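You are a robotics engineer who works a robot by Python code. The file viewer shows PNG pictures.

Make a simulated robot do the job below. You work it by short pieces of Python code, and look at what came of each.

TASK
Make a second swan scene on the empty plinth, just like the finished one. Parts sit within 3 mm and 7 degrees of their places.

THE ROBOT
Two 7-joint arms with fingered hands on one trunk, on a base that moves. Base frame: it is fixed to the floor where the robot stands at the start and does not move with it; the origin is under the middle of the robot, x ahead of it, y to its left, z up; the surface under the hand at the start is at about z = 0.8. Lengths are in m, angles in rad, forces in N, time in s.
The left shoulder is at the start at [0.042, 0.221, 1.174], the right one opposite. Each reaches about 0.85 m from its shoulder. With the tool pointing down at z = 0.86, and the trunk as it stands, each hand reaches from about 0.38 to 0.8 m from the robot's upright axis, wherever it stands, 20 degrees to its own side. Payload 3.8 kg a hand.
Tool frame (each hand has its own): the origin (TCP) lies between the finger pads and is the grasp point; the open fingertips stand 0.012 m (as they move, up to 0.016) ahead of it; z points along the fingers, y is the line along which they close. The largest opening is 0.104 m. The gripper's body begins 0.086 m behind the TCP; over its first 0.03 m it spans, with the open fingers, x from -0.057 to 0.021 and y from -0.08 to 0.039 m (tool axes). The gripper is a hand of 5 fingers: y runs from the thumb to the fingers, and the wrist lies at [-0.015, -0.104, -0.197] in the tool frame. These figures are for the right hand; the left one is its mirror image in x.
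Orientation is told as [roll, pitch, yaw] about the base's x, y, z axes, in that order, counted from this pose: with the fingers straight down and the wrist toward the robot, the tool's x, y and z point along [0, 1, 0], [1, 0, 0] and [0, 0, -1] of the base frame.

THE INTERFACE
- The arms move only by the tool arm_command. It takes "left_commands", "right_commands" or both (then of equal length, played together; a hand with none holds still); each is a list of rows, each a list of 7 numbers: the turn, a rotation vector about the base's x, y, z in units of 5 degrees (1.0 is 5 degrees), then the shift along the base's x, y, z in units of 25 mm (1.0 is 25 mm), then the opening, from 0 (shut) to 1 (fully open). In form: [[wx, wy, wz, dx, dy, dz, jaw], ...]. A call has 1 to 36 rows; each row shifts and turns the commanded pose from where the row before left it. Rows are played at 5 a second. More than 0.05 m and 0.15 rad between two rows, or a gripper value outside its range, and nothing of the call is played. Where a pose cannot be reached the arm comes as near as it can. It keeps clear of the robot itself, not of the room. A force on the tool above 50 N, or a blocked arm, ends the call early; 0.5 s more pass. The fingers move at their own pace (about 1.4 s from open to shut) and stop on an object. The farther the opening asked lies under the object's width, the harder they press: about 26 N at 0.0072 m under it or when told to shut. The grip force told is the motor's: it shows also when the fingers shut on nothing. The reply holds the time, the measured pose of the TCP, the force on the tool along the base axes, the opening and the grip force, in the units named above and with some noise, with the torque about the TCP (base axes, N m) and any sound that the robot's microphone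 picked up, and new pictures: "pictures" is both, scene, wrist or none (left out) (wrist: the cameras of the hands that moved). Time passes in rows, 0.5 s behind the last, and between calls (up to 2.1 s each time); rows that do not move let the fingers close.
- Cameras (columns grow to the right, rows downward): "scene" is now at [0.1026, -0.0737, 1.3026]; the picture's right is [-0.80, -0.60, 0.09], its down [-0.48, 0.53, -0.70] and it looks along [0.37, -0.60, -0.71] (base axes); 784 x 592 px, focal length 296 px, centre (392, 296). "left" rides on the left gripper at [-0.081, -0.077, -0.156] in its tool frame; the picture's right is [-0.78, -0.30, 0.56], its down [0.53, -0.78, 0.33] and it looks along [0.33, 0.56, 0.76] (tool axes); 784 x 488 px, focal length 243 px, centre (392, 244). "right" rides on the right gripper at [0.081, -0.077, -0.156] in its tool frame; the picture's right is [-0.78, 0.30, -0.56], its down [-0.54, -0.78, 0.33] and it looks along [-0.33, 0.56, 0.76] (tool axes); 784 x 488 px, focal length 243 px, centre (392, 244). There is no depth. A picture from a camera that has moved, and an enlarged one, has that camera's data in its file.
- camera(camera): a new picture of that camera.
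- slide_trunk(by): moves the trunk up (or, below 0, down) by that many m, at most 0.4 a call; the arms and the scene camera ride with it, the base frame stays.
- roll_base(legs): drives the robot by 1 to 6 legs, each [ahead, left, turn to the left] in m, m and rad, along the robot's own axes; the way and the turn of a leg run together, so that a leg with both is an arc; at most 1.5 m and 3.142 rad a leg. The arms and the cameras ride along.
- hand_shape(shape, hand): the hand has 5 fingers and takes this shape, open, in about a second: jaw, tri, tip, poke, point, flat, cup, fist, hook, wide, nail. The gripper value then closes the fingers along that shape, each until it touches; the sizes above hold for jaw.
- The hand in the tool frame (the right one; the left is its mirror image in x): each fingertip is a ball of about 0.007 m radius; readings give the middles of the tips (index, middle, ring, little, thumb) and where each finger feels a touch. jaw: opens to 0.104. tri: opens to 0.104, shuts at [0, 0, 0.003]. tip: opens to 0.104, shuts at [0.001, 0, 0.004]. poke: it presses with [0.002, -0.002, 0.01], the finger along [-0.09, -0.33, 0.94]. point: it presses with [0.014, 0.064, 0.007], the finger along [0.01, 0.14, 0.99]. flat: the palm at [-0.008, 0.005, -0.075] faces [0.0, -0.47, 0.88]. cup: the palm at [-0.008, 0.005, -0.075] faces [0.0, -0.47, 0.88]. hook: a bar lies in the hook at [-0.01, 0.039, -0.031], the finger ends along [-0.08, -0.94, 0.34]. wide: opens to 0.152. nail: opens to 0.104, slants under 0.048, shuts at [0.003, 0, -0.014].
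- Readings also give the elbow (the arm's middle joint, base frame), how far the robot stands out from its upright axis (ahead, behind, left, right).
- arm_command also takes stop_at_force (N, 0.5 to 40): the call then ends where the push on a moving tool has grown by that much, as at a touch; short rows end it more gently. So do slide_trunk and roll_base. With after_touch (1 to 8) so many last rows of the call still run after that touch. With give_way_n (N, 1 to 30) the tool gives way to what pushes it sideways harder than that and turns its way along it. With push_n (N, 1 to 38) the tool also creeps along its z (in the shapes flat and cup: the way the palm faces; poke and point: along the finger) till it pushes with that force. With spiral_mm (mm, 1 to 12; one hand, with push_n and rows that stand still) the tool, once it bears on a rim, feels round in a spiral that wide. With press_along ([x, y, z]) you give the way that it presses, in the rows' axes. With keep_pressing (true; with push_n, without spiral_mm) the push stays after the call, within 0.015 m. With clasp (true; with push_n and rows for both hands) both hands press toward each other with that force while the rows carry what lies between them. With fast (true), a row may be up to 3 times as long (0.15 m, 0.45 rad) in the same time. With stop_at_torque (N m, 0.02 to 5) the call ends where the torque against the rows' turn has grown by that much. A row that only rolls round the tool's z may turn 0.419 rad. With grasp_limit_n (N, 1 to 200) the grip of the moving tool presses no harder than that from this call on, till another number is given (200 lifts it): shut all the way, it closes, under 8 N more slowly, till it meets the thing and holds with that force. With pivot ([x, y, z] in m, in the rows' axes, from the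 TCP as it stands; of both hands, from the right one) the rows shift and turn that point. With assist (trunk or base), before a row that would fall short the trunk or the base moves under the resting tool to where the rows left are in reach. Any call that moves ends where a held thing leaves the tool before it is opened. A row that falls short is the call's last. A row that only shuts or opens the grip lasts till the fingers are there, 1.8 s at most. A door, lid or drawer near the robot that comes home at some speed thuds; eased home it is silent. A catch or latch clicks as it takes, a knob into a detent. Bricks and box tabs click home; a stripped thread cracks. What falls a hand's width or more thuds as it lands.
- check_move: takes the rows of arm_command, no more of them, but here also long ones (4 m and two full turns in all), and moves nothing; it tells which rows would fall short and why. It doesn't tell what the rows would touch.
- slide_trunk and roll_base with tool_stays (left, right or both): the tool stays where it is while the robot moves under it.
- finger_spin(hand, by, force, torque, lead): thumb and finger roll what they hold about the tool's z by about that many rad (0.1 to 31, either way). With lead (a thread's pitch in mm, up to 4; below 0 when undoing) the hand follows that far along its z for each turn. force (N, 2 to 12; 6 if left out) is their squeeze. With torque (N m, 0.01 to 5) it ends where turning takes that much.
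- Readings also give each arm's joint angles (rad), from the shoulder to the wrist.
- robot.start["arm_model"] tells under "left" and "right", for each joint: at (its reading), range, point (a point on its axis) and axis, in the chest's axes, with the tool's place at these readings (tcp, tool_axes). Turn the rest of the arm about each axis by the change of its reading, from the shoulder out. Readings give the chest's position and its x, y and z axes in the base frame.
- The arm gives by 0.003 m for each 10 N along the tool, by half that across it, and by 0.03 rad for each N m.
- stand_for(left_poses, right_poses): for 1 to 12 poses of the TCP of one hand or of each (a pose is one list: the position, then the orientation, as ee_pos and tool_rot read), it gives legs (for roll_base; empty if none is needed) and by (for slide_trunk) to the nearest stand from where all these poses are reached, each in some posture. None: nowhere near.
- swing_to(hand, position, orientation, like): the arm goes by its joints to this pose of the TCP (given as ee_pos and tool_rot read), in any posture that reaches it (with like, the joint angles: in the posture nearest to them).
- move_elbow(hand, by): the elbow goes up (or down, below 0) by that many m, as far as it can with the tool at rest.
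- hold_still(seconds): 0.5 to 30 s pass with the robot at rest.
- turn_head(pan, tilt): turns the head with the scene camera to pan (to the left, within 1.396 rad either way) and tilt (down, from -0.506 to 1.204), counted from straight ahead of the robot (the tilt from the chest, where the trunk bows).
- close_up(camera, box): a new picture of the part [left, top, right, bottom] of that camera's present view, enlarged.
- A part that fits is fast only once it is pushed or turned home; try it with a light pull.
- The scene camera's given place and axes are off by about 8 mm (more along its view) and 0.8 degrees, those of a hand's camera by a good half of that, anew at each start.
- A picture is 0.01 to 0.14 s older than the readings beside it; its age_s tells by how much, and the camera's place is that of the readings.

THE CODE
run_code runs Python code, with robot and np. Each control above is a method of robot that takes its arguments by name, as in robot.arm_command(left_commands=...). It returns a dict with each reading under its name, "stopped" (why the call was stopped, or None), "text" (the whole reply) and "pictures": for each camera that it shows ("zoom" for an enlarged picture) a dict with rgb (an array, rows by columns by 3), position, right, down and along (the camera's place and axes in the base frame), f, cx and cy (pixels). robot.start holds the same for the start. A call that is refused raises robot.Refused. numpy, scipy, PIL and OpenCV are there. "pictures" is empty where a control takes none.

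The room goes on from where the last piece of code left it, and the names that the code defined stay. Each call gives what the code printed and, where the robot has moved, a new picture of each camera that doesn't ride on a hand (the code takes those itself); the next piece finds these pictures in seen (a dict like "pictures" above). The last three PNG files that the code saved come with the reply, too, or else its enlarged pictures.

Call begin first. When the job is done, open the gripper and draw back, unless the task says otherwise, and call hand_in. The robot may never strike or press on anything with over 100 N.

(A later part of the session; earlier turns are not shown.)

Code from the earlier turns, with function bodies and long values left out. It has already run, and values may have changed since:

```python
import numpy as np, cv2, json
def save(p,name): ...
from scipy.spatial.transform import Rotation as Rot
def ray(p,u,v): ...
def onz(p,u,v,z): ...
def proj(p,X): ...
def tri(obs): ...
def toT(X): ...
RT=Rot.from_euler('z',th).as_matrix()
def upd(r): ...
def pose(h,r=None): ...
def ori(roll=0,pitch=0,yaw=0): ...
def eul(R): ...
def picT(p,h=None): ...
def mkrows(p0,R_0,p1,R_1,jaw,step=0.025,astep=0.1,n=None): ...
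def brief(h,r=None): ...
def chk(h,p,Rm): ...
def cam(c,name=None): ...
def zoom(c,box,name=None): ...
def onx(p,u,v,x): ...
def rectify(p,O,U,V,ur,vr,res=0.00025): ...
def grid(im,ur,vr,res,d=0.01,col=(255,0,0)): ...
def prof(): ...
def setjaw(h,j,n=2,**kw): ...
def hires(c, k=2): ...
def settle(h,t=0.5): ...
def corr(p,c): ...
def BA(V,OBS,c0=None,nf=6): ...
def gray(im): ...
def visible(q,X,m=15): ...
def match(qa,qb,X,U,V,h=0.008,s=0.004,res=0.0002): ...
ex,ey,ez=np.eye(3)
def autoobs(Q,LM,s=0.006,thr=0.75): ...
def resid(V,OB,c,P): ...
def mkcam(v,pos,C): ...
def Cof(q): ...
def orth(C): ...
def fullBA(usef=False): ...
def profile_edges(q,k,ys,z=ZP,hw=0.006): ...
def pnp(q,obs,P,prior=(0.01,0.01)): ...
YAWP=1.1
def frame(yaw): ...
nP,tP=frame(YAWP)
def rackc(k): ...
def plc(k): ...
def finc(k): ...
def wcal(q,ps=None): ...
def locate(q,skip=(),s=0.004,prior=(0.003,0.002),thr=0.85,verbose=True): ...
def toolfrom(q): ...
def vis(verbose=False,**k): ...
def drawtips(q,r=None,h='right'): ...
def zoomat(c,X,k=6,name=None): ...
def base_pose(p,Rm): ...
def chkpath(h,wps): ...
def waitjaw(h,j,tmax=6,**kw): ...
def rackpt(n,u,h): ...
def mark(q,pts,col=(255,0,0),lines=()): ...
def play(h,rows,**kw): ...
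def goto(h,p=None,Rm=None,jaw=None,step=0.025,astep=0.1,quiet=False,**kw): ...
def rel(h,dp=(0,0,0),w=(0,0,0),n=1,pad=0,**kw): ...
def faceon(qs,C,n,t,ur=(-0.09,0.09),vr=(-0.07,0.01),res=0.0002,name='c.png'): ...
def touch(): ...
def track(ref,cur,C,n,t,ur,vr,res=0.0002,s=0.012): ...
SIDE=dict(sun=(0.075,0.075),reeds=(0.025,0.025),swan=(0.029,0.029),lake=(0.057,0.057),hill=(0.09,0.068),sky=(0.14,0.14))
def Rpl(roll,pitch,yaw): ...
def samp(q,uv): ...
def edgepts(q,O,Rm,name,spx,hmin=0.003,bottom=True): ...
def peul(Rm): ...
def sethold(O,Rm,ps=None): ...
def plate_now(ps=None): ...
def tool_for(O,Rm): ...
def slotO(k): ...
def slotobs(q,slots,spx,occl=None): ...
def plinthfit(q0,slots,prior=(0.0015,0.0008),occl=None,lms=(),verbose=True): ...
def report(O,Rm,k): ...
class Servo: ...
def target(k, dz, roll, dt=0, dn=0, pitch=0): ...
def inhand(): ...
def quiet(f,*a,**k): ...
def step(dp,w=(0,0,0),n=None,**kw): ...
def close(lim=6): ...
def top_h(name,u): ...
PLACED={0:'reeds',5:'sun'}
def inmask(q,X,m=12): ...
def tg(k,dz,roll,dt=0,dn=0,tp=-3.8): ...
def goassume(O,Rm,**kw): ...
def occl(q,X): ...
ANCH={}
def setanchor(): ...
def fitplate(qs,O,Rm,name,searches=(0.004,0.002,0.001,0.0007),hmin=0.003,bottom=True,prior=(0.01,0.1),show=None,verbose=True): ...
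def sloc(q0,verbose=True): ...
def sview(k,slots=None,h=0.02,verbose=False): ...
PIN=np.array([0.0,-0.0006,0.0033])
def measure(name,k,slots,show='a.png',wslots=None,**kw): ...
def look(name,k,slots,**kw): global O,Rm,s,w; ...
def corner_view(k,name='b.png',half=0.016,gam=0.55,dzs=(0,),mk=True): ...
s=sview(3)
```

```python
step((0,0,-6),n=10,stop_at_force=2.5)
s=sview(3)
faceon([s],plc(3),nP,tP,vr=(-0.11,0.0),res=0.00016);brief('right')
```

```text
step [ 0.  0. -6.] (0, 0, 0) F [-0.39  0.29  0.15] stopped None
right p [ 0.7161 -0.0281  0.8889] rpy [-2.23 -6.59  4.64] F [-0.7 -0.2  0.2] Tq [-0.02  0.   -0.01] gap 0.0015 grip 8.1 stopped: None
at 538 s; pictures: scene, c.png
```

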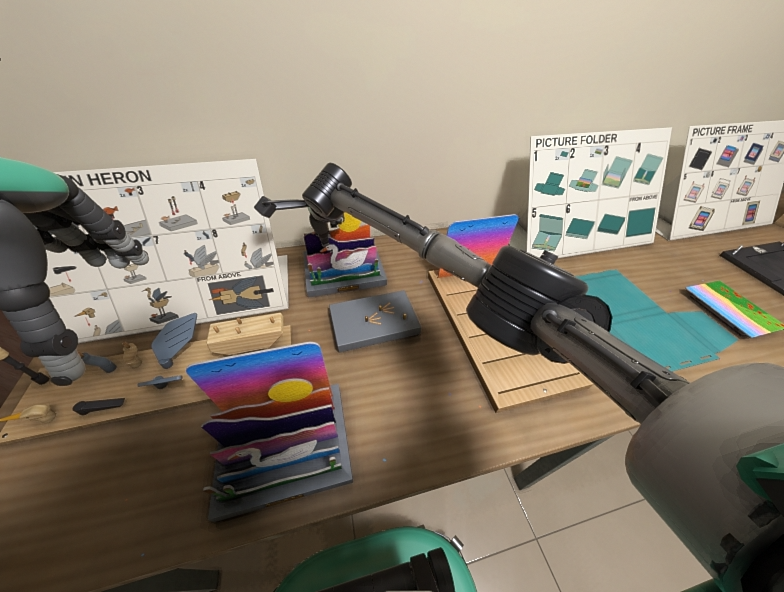

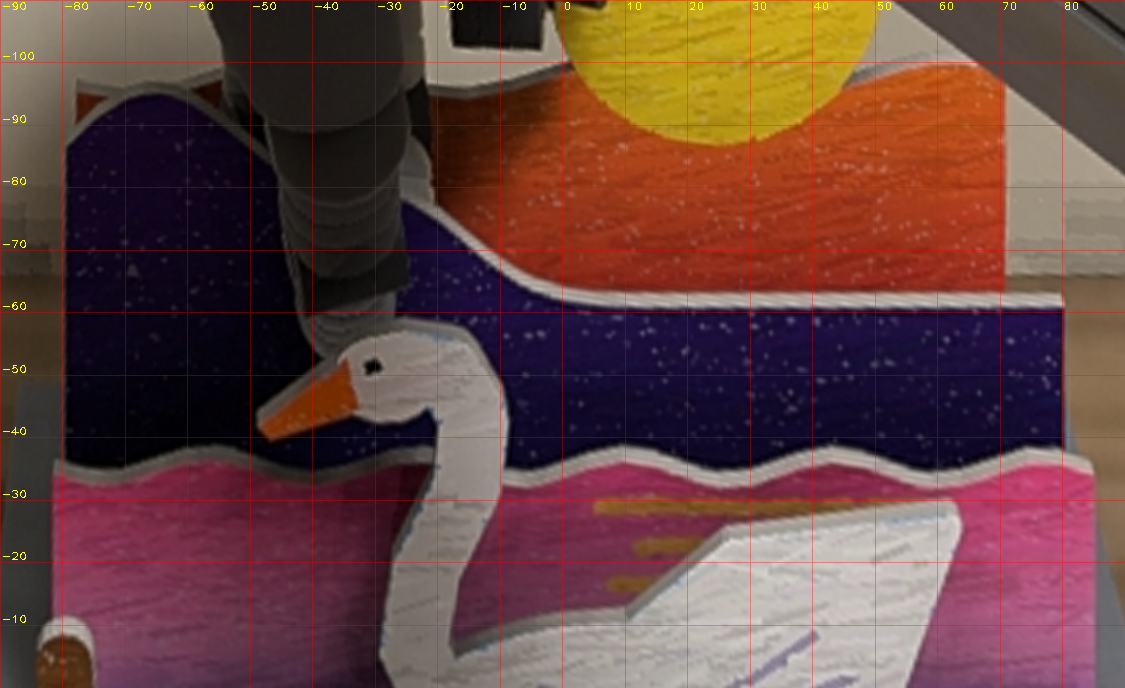

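```python
waitjaw('right',0.075);touch()
s=sview(3)
faceon([s],plc(3),nP,tP,vr=(-0.11,0.0),res=0.00016);brief('right')
z=zoomat('right',plc(3)+tP*0.02+ez*0.06,2,'b.png')
```

```text
gap 0.0082 grip 0.1 tips [[7.5, 10.9, 3.7], [-8.6, 11.5, 4.3], [-24.5, -7.3, -55.3], [-36.3, -7.9, -62.1], [0.2, -11.0, 2.5]]
    ['right_mean force: [-0.36, -0.1, 0.02]', 'right_fingertips: [[0.0075, 0.0109, 0.0037], [-0.0086, 0.0115, 0.0043], [-0.0245, -0.0073, -0.0553], [-0.0363, -0.0079, -0.0621], [0.0002, -0.011, 0.0025]]']
right p [ 0.7161 -0.0279  0.8891] rpy [-2.18 -6.65  4.58] F [-0.3  1.1  0.7] Tq [-0.    0.01 -0.03] gap 0.0082 grip 0.1 stopped: None
at 542 s; pictures: scene, c.png, b.png
```

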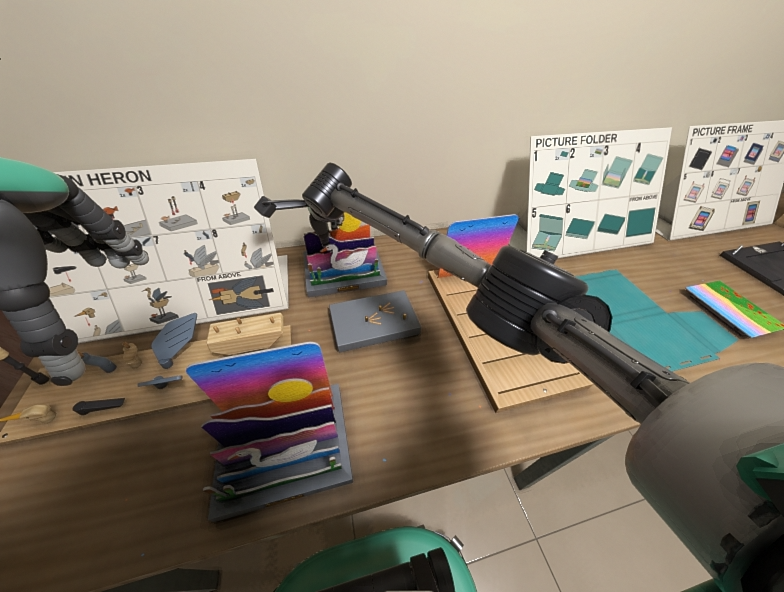

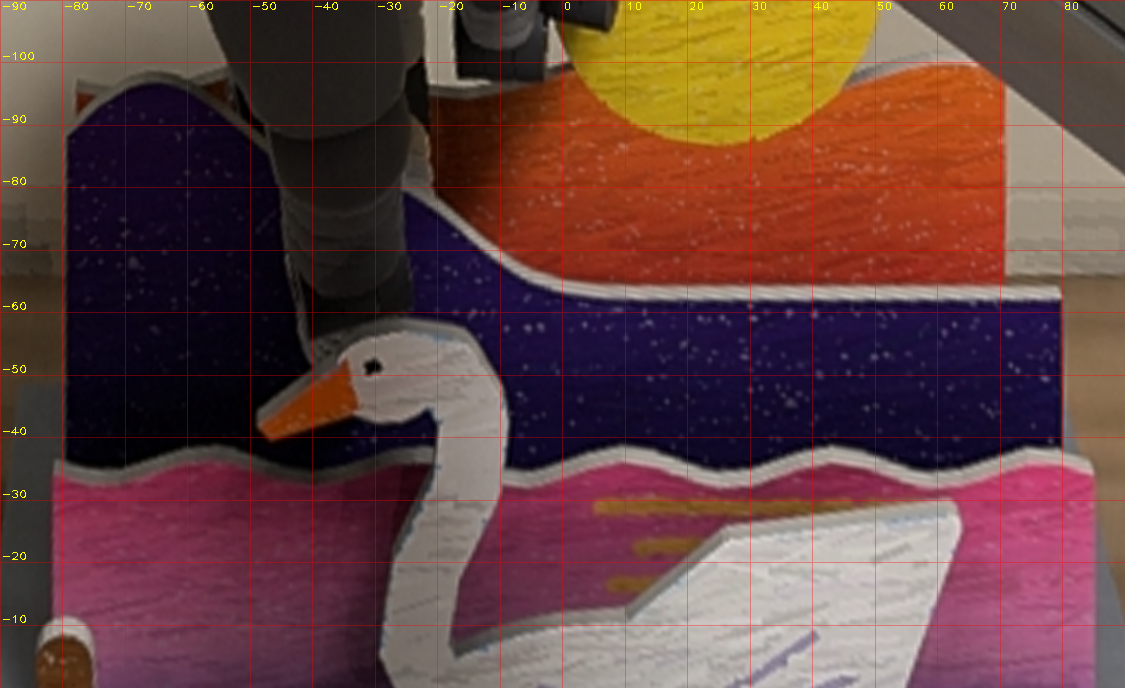

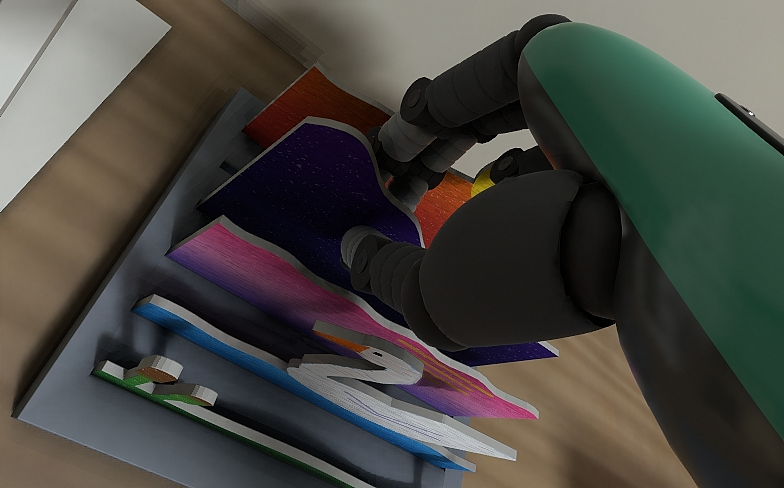

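```python
step((0.5,0,40),n=14,stop_at_force=2);touch()
step((0,0,50),n=8,stop_at_force=3)
PLACED[3]='hill';ANCH.clear()
s=sview(3)
faceon([s],plc(3),nP,tP,vr=(-0.11,0.0),res=0.00016);brief('right')
z=zoomat('right',plc(3)+tP*0.0+ez*0.04,2,'b.png')
```

```text
step [ 0.5  0.  40. ] (0, 0, 0) F [0.11 0.05 0.13] stopped None
    ['right_mean force: [0.12, 0.0, 0.13]', 'right_fingertips: [[0.0075, 0.0109, 0.0037], [-0.0086, 0.0115, 0.0043], [-0.0245, -0.0073, -0.0553], [-0.0363, -0.0079, -0.0621], [0.0002, -0.011, 0.0025]]']
step [ 0.  0. 50.] (0, 0, 0) F [0.27 0.21 0.05] stopped None
right p [ 0.7158 -0.0277  0.9792] rpy [-2.18 -6.65  4.58] F [-0.1  0.6 -0.3] Tq [ 0.01 -0.   -0.01] gap 0.0082 grip 0.0 stopped: None
at 548 s; pictures: scene, c.png, b.png
```

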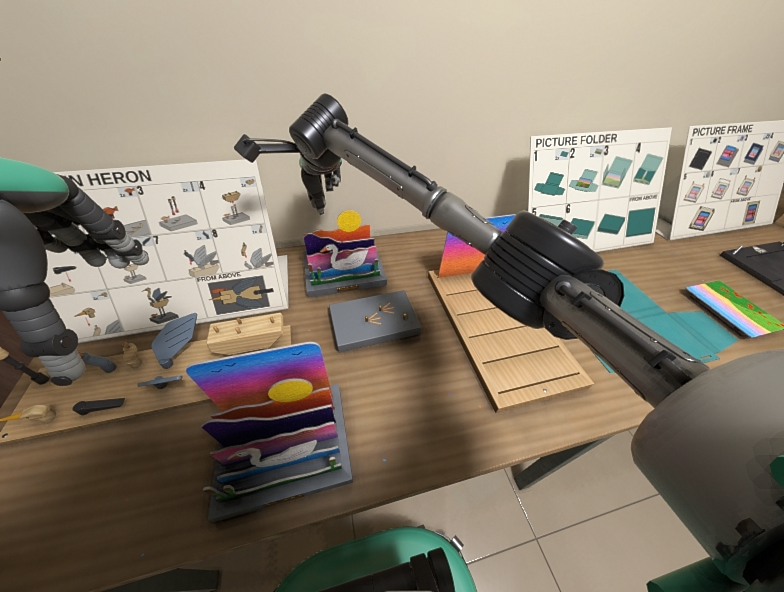

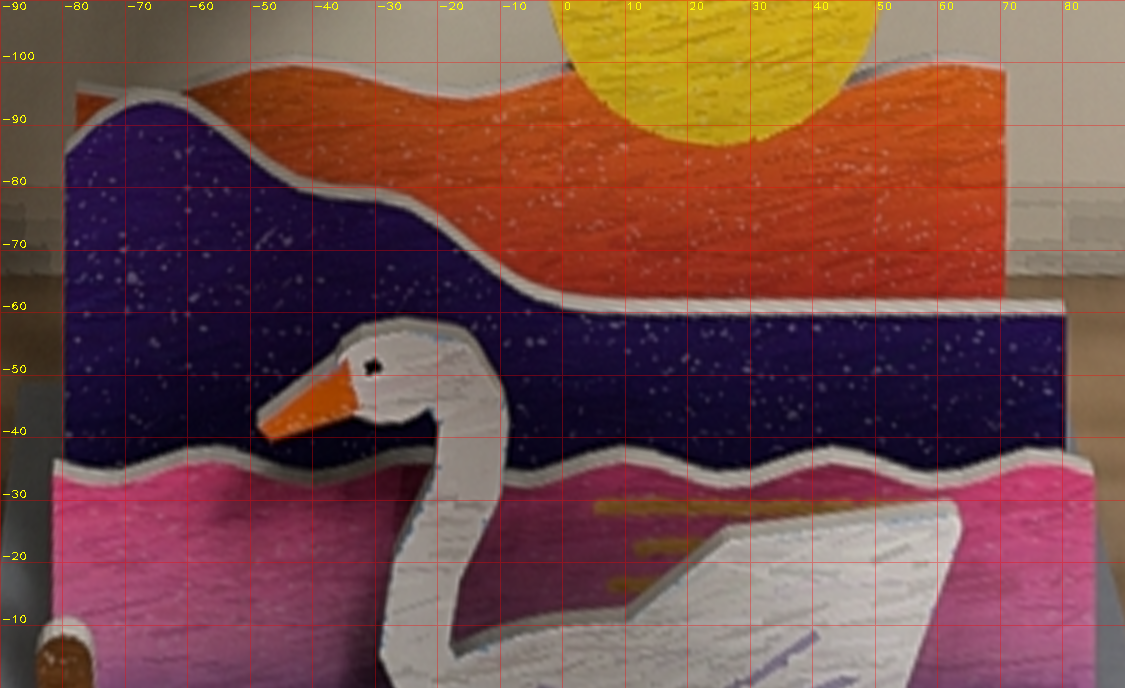

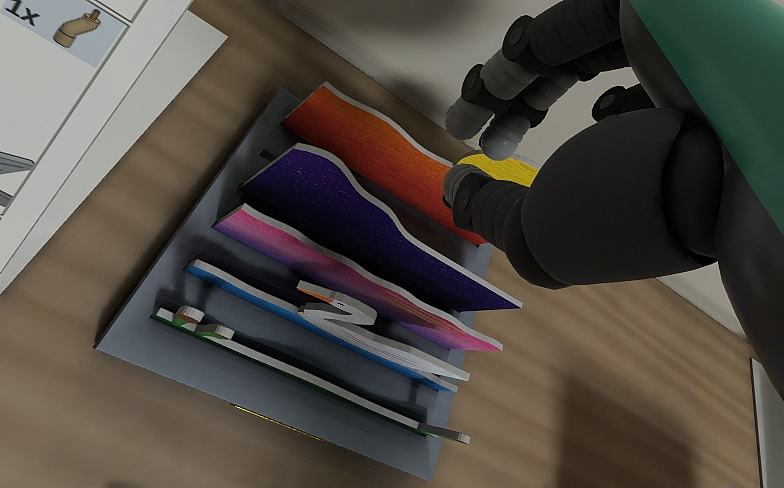

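```python
def Rx(d): return Rot.from_rotvec([np.radians(d),0,0]).as_matrix()
def Rz(d): return Rot.from_rotvec([0,0,np.radians(d)]).as_matrix()
def Rgrip(roll,pitch=-3.5,yaw=YAWP,dy=-1): return Rz(yaw)@Rx(roll)@ori(0,pitch,dy)
G=plc(5)-tP*0.025+ez*0.095
for roll in (-18,-24):
    Rg=Rgrip(roll,-4.5);Tg=G-Rg@PIN
    camp=Tg+Rg@np.array([0.078,-0.068,-0.144])
    print(roll,np.round(Tg,4),np.round(eul(Rg),2),'cam',np.round(camp,3),'u',-(camp-plc(5))@tP)
    print(chkpath('right',[(Tg+ez*0.06,Rg),(Tg,Rg),(Tg+ez*0.03,Rg),(Tg+ez*0.03-nP*0.022,Rg),(Tg-nP*0.022,Rg)]))
print(pose('right'))
faceon([s],plc(5),nP,tP,vr=(-0.13,-0.02),res=0.00016);
```

```text
-18 [ 0.7605 -0.0853  0.9195] [-18.06  -4.59   1.54] cam [0.681 0.031 1.026] u -0.09422196751182112
every row is in reach
-24 [ 0.7605 -0.0849  0.9194] [-24.08  -4.52   2.02] cam [0.68  0.042 1.013] u -0.10507797326509824
right hand would fall short: row 3, 4, 5 (row 3: the arm is stretched; short by 0.004 m and 0.017 rad; another posture of the arm reaches the last pose; with assist the robot looks for a place from which the rows are in reach)
(array([ 0.7158, -0.0277,  0.9792]), array([[-0.0755,  0.9901,  0.1183],
       [ 0.9964,  0.0794, -0.0286],
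       [-0.0377,  0.1157, -0.9926]]))
at 548 s; pictures: scene, c.png
```

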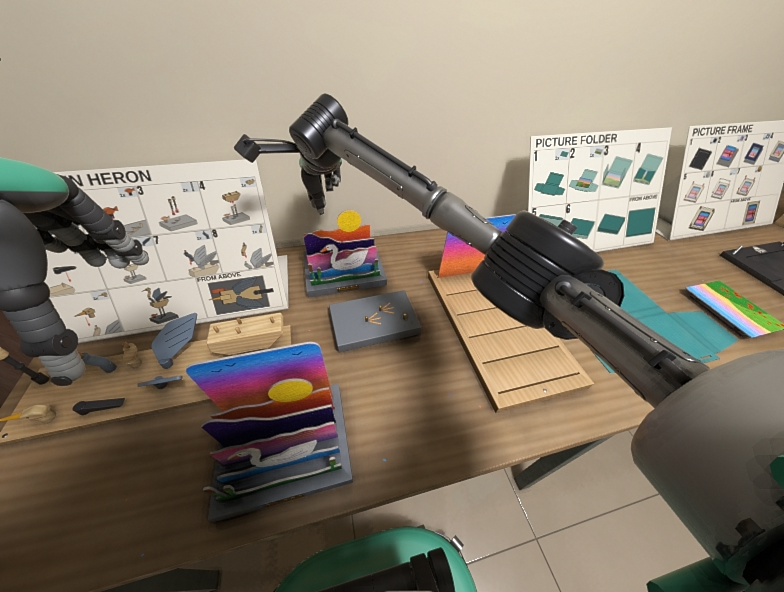

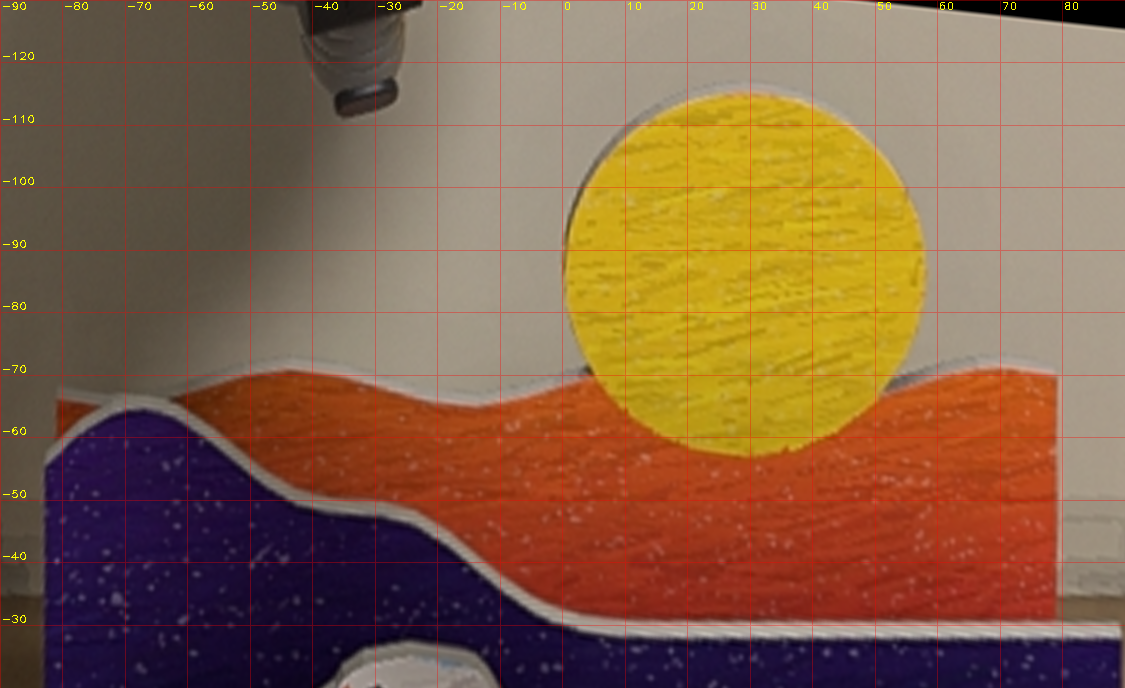

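```python
G=plc(5)-tP*0.021+ez*0.091
Rg=Rgrip(-16,-4.5);Tg=G-Rg@PIN
print(chkpath('right',[(Tg+ez*0.06,Rg),(Tg,Rg),(Tg+ez*0.03,Rg),(Tg+ez*0.03-nP*0.022,Rg),(Tg-nP*0.022,Rx(-3.5)@Rg)]))
waitjaw('right',0.15)
goto('right',Tg+ez*0.06,Rg,step=0.008,stop_at_force=4);brief('right')
goto('right',Tg+ez*0.035,Rg,step=0.005,stop_at_force=3);brief('right')
w=plinthfit(zoomat('right',plc(4)+ez*0.04,2,'b.png'),[4])
pt,Rt=toolfrom(w);print(pt-(Tg+ez*0.035),eul(Rt),eul(Rg))
print('camera',w['position'])
```

```text
every row is in reach
gap 0.0156 grip 0.1 tips [[8.3, 15.4, 3.9], [-8.0, 15.2, 4.4], [-24.5, -7.3, -55.3], [-36.3, -7.9, -62.1], [0.4, -14.8, 2.6]]
right p [ 0.7603 -0.0814  0.9743] rpy [-15.81  -4.47   1.38] F [-0.2 -0.1  0. ] Tq [-0.01  0.    0.  ] gap 0.0156 grip 0.0 stopped: None
right p [ 0.7603 -0.0814  0.9743] rpy [-15.81  -4.47   1.38] F [-0.2 -0.1  0. ] Tq [-0.01  0.    0.  ] gap 0.0156 grip 0.0 stopped: None
right p [ 0.7609 -0.0819  0.9492] rpy [-15.93  -4.47   1.38] F [ 0.1 -0.9  1.4] Tq [0.01 0.04 0.  ] gap 0.0156 grip 0.2 stopped: None
right p [ 0.7609 -0.0819  0.9492] rpy [-15.93  -4.47   1.38] F [ 0.1 -0.9  1.4] Tq [0.01 0.04 0.  ] gap 0.0156 grip 0.2 stopped: None
 loc right lines 7 ends 2 lms 0 c [-0.15 -0.13  0.75 -0.18 -0.41 -0.04] med mm 0.007
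[ 0.0006 -0.0001 -0.0014] [-15.899   -4.482    1.3422] [-16.0506  -4.6009   1.3818]
camera [0.6817 0.0316 1.0608]
at 554 s; pictures: scene, b.png
```

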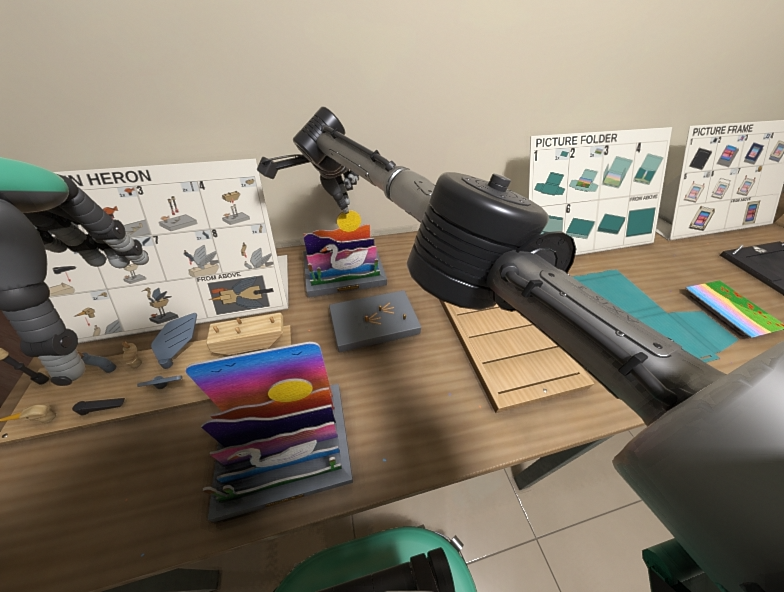

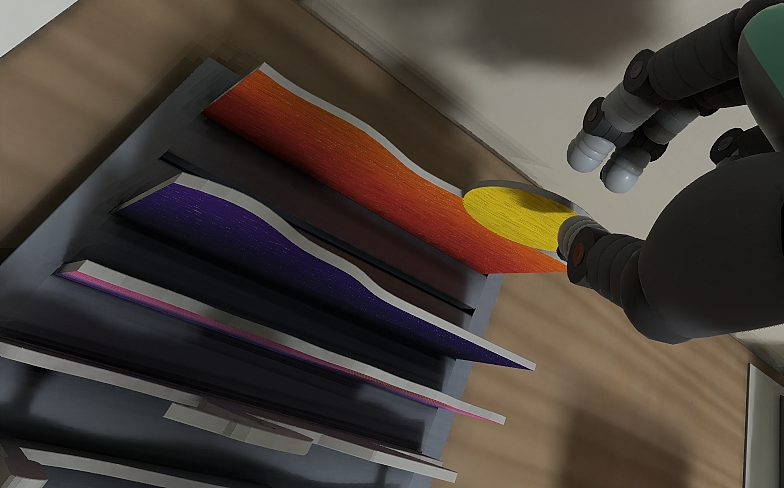

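```python
r=robot.hold_still(seconds=0.5);print([ (k,np.round(RT.T@np.array(v),3)) for k,v in r.items() if 'elbow' in k]);print(rackc(5))
goto('right',Tg-ex*0.0003,Rg,step=0.003,stop_at_force=2);brief('right');touch()
w=plinthfit(zoomat('right',plc(4)+ez*0.04,2,'b.png'),[4])
pt,Rt=toolfrom(w);print(pt-Tg,eul(Rt),eul(Rg))
s=sview(5);faceon([s],plc(5),nP,tP,vr=(-0.13,-0.02),res=0.00016);
```

```text
[('left_elbow', array([0.239, 0.44 , 1.151])), ('right_elbow', array([ 0.332, -0.156,  1.144]))]
[ 0.6189 -0.3577  0.8196]
right p [ 0.7588 -0.0817  0.9156] rpy [-15.93  -4.47   1.38] F [-0.1 -0.  -0.2] Tq [0.01 0.   0.03] gap 0.0156 grip 0.1 stopped: None
right p [ 0.7588 -0.0817  0.9156] rpy [-15.93  -4.47   1.38] F [-0.1 -0.  -0.2] Tq [0.01 0.   0.03] gap 0.0156 grip 0.1 stopped: None
    ['right_fingertips: [[0.0083, 0.0154, 0.0039], [-0.008, 0.0152, 0.0044], [-0.0245, -0.0073, -0.0553], [-0.0363, -0.0079, -0.0621], [0.0004, -0.0148, 0.0026]]']
 loc right lines 3 ends 2 lms 0 c [ 0.45 -0.31  0.31 -1.   -0.69  1.27] med mm 0.015
[-0.0006  0.0002 -0.0013] [-15.8976  -4.4832   1.3862] [-16.0506  -4.6009   1.3818]
at 558 s; pictures: scene, b.png, c.png
```

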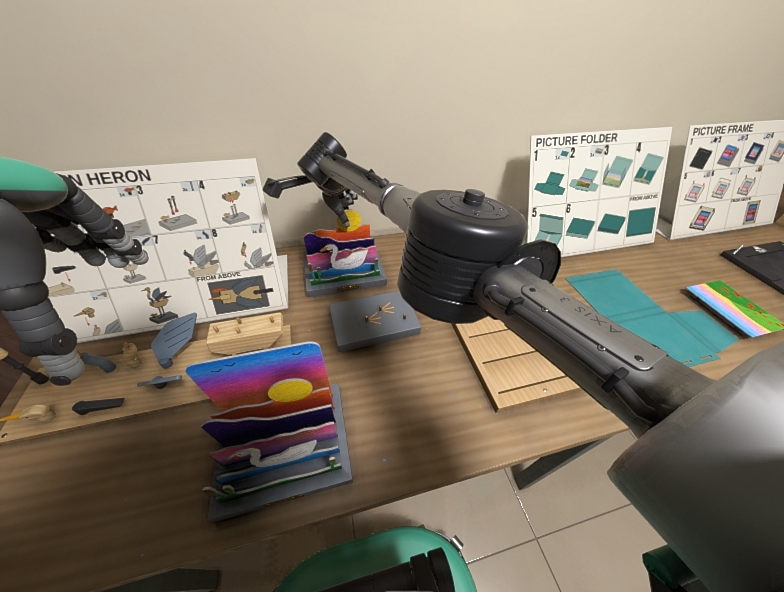

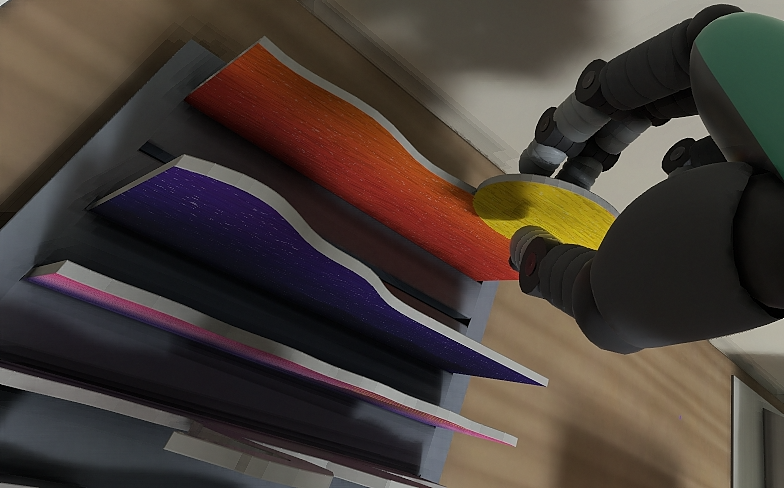

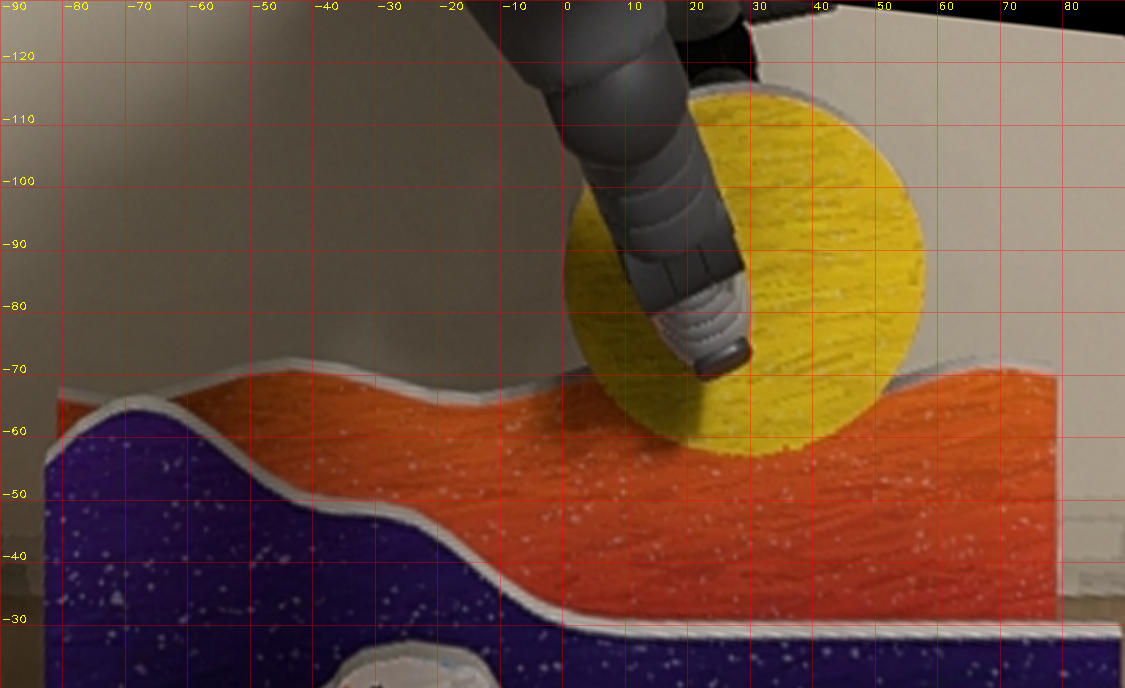

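```python
close(8)
del PLACED[5]
Rm0=Rpl(0,0,YAWP);O0=plc(5)+tP*0.0008-ez*0.012-nP*0.0015
sethold(O0,Rm0);ANCH.clear();SV=Servo()
w=plinthfit(zoomat('right',plc(4)+[0,0.02,0.02],2.0,'b.png'),[4],prior=(0.001,0.0006));s=sview(5)
O,Rm=fitplate([w,s],O0,Rm0,'sun',hmin=0.016,bottom=False,show='a.png',prior=(0.002,0.05));report(O,Rm,5)
sethold(O,Rm,toolfrom(w));print(inhand())
```

```text
right p [ 0.7586 -0.0815  0.9158] rpy [-15.81  -4.58   1.38] F [-0.1 -0.2  0.2] Tq [-0.   -0.02 -0.01] gap 0.0001 grip 7.6 stopped: None
    ['right_mean force: [0.0, 0.02, -0.05]', 'right_fingertips: [[0.0093, 0.0061, 0.0057], [-0.009, 0.0061, 0.0044], [-0.0249, -0.0049, -0.0647], [-0.0366, -0.0048, -0.0694], [-0.0007, -0.0078, 0.0032]]', 'right_touch: [[0.0086, 0.0006, 0.0037], [-0.0088, 0.0013, 0.0026], -, -, [0.0001, -0.0025, 0.0036]]']
 loc right lines 2 ends 2 lms 0 c [ 0.31 -0.17  0.14 -0.94 -0.66  0.98] med mm 0.01
fit [('rL', 14, -0.0, 0.12), ('rR', 3, -0.02, 0.02), ('sR', 7, 0.02, 0.03)]
 foot L (dn,dt,dz) [  1.66   0.6  -11.89]  R [ -0.21   0.61 -12.08]  rpy [ 0.07 -0.37 -0.67]
(array([48.13, -8.51, 95.49]), array([15.83,  4.32,  0.23]))
at 563 s; pictures: scene, b.png, a.png
```

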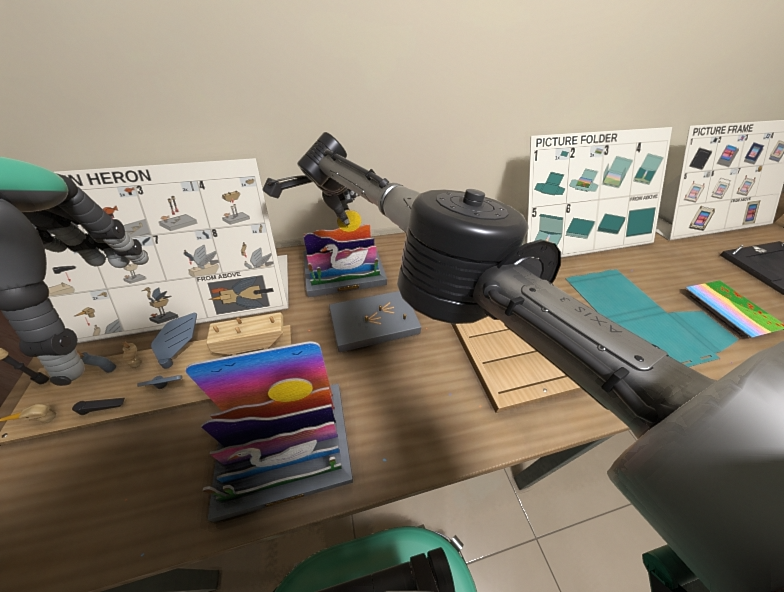

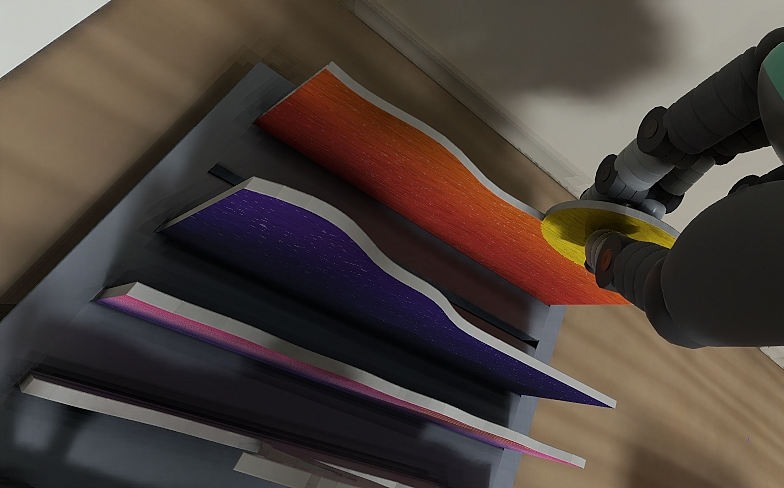

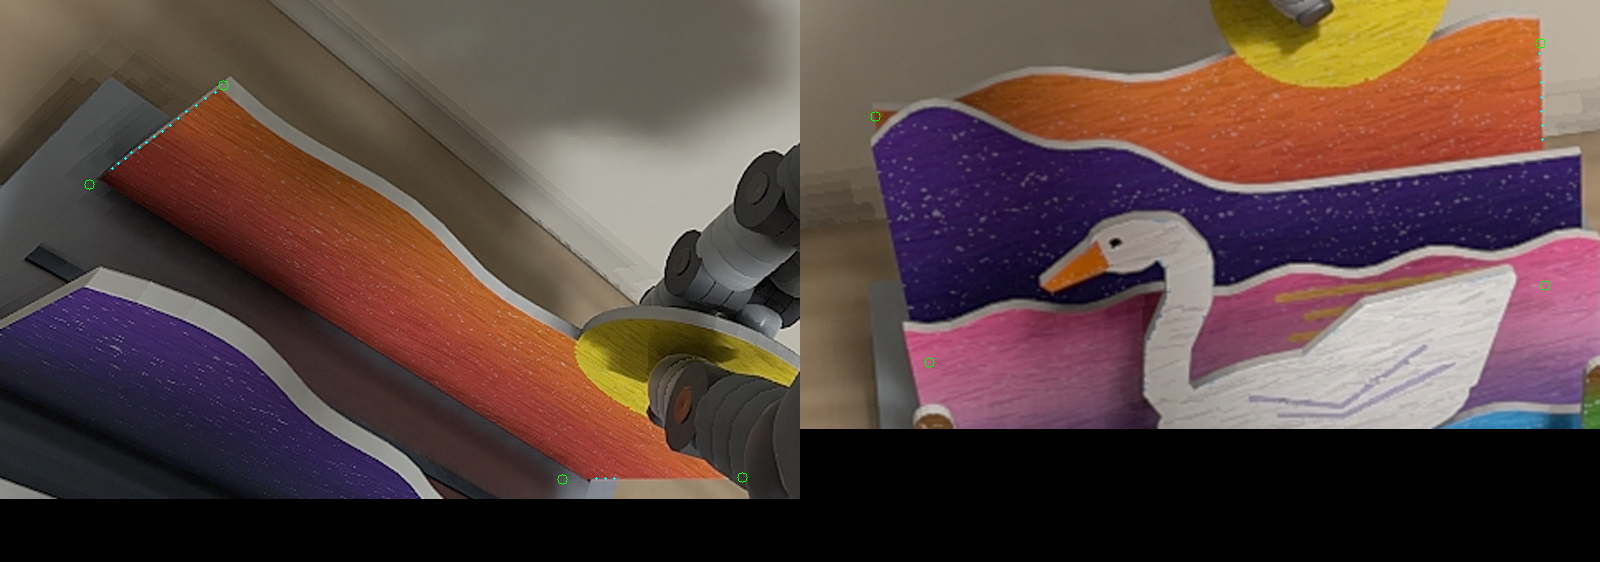

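```python
sethold(O0,Rm0,toolfrom(w));setanchor()
step((0,0,8),n=8,stop_at_force=3)
s=sview(5);faceon([s],plc(5),nP,tP,vr=(-0.13,-0.02),res=0.00016);brief('right');touch()
```

```text
anchor [  0.1867 -21.4494 101.8956]
step [0. 0. 8.] (0, 0, 0) F [-0.02  0.17  0.38] stopped None
right p [ 0.7586 -0.082   0.9232] rpy [-15.81  -4.47   1.38] F [ 0.8 -0.1  0.3] Tq [ 0.    0.   -0.02] gap 0.0001 grip 8.0 stopped: None
    ['right_mean force: [0.06, 0.16, 0.38]', 'right_fingertips: [[0.0093, 0.0061, 0.0057], [-0.0081, 0.0057, 0.0038], [-0.0251, -0.0042, -0.0652], [-0.0371, -0.004, -0.0703], [-0.0007, -0.0078, 0.0032]]', 'right_touch: [[0.0077, 0.0015, 0.0041], [-0.0077, 0.0005, 0.0037], -, -, [-0.0001, -0.0023, 0.0025]]']
at 565 s; pictures: scene, c.png
```

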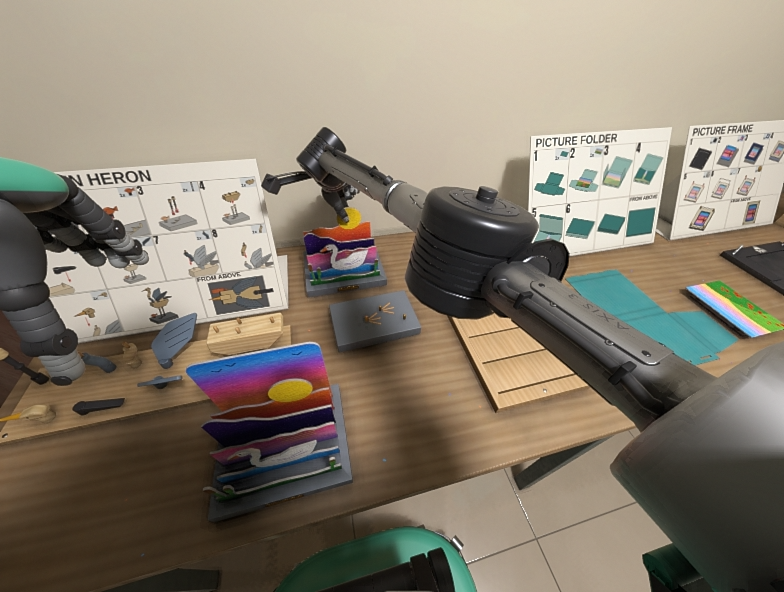

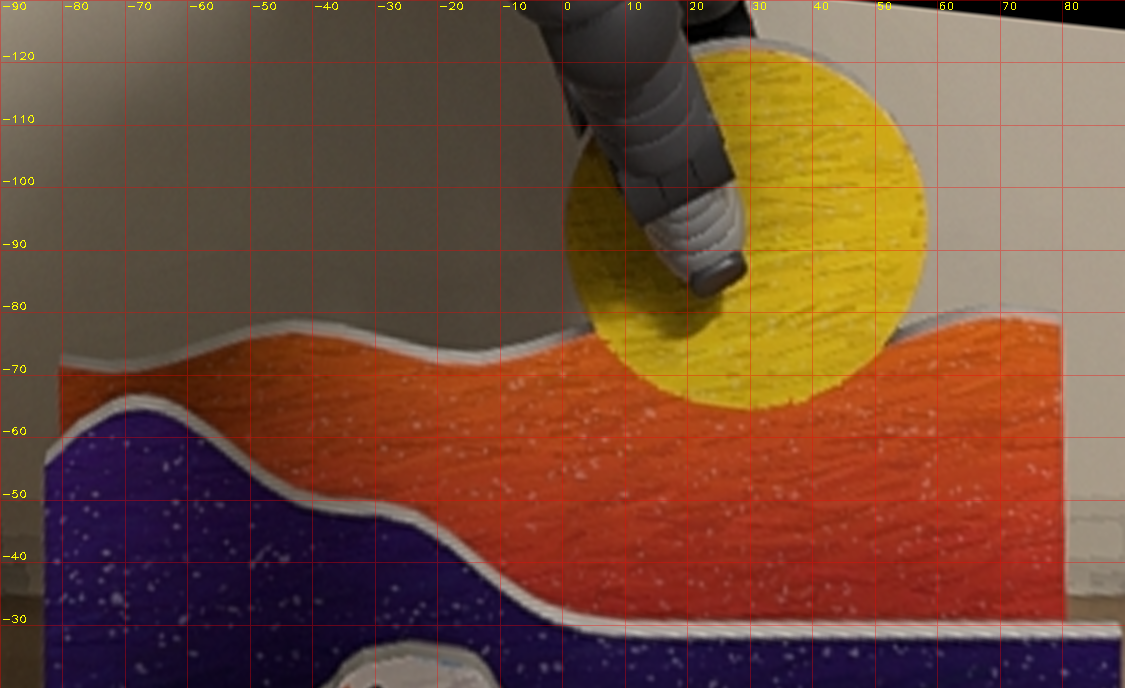

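```python
step((0,0,20),n=12,stop_at_force=3)
SV=Servo()
o=look('sun',5,[4,5],searches=(0.006,0.003,0.001,0.0007));print(eul(SV.Rt),inhand())
faceon([s],plc(5),nP,tP,vr=(-0.13,-0.02),res=0.00016);
```

```text
step [ 0.  0. 20.] (0, 0, 0) F [-0.21  0.19 -0.12] stopped None
 loc right lines 9 ends 4 lms 0 c [ 0.46  0.    0.   -0.02 -0.2   0.38] med mm 0.064
 sloc ['fl', 'fr', 'nl', 'nr', 'A1', 'A2', 'A3', 'B1', 'B2', 'B3', 'hbl', 'hbr', 'card'] c [ 0.32  0.31  0.38 -0.22  0.28  0.26] err px 0.11 0.38
fit [('rL', 14, -0.1, 0.1), ('rR', 5, 0.02, 0.06), ('rB', 31, 0.01, 0.06), ('sL', 4, 0.41, 0.41), ('sR', 11, 0.55, 0.55)]
 foot L (dn,dt,dz) [-3.1  -1.78 13.24]  R [-1.   -1.67 18.59]  rpy [-1.92  1.32  0.71]
[-15.8073  -4.4851   1.3946] (array([ 45.6 , -11.79,  96.7 ]), array([14.  ,  5.47,  1.99]))
at 568 s; pictures: scene, a.png, c.png
```

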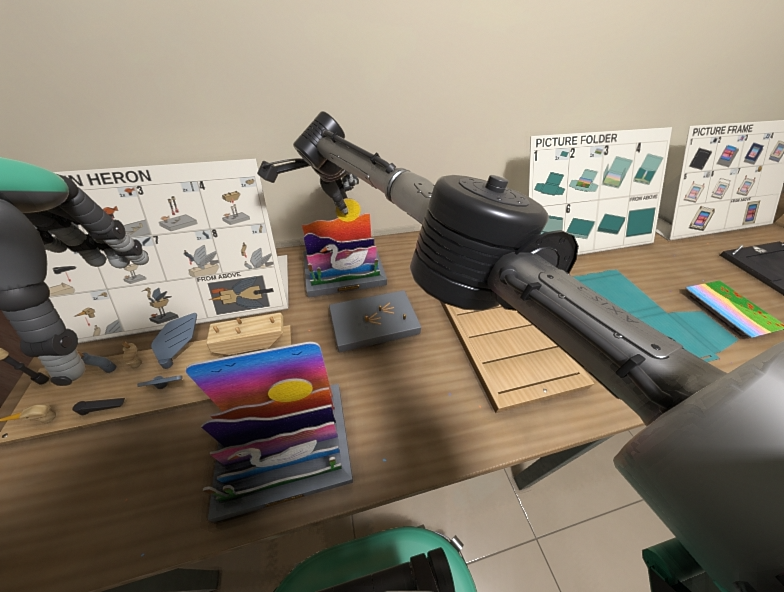

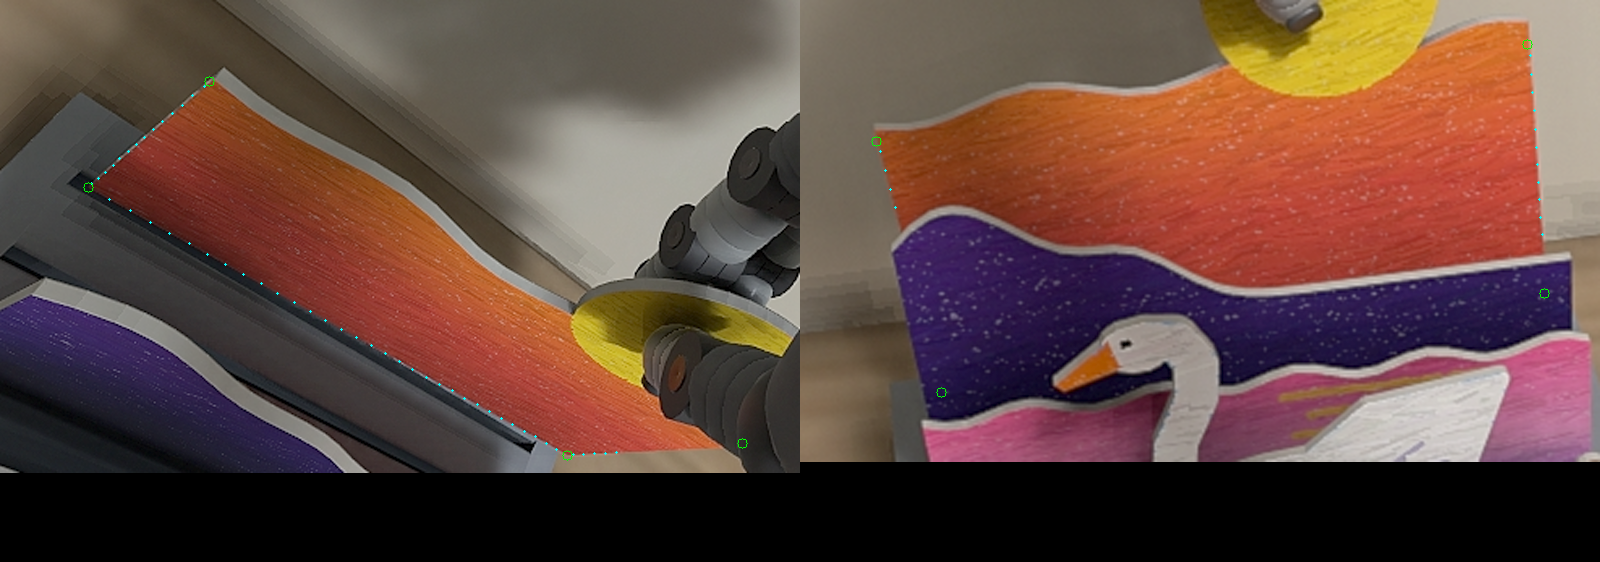

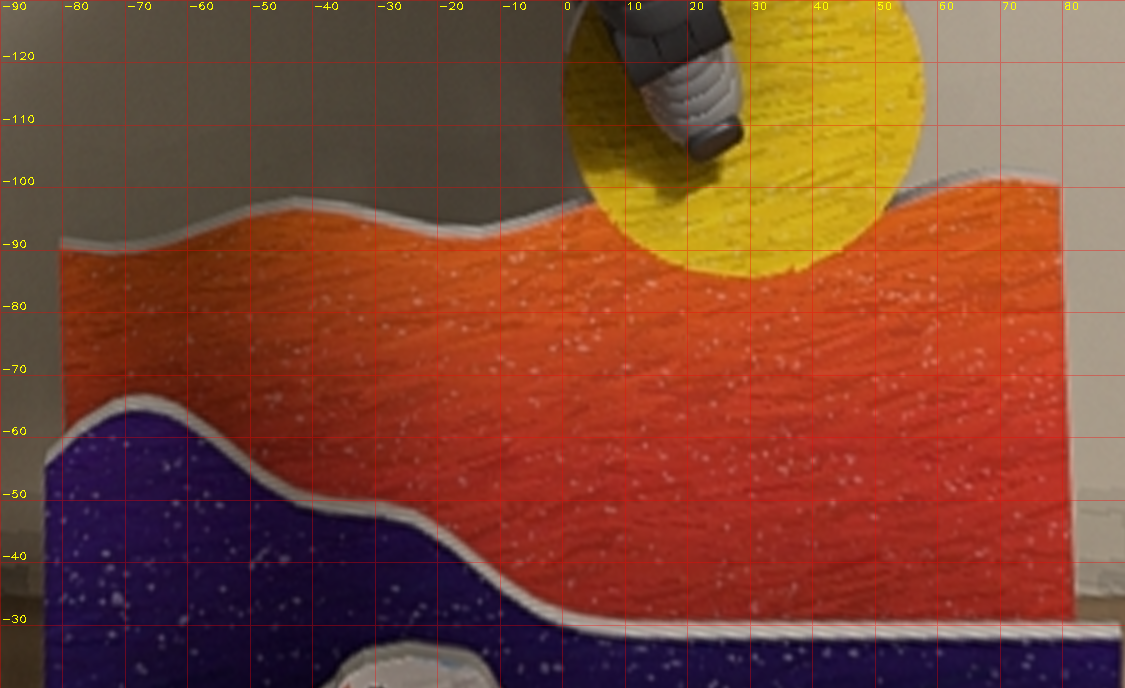

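```python
SV.go(*target(4,0.013,-3.2,-0.003,pitch=0.3),stop_at_force=3)
o=look('sun',4,[4,5]);print(eul(SV.Rt),inhand())
z,cr=corner_view(4)
```

```text
cmd [-22.09   0.68   1.93] [-1.26 -1.05 -0.69] F [-0.02  0.04 -0.18] stopped None
 loc right lines 1 ends 2 lms 0 c [-0.17 -0.18 -0.11 -1.5   0.89 -0.15] med mm 0.007
 sloc ['fl', 'fr', 'nl', 'nr', 'A1', 'A2', 'A3', 'B1', 'B2', 'B3', 'hbl', 'card'] c [-0.31  0.28  0.25 -0.12 -0.18 -0.26] err px 0.08 1.37
fit [('rL', 11, -0.09, 0.09), ('rR', 5, -0.06, 0.07), ('rB', 14, 0.0, 0.04), ('sL', 2, 0.04, 0.04), ('sR', 10, 0.3, 0.3)]
 foot L (dn,dt,dz) [ 1.39 -3.75 13.76]  R [ 1.36 -3.43 23.99]  rpy [-3.67  0.01 -0.01]
[-17.3016  -5.8288   1.0294] (array([ 45.12, -11.59,  97.04]), array([13.73,  5.56,  1.8 ]))
crop 198 115 2.5210084033613445
at 571 s; pictures: scene, a.png, b.png
```

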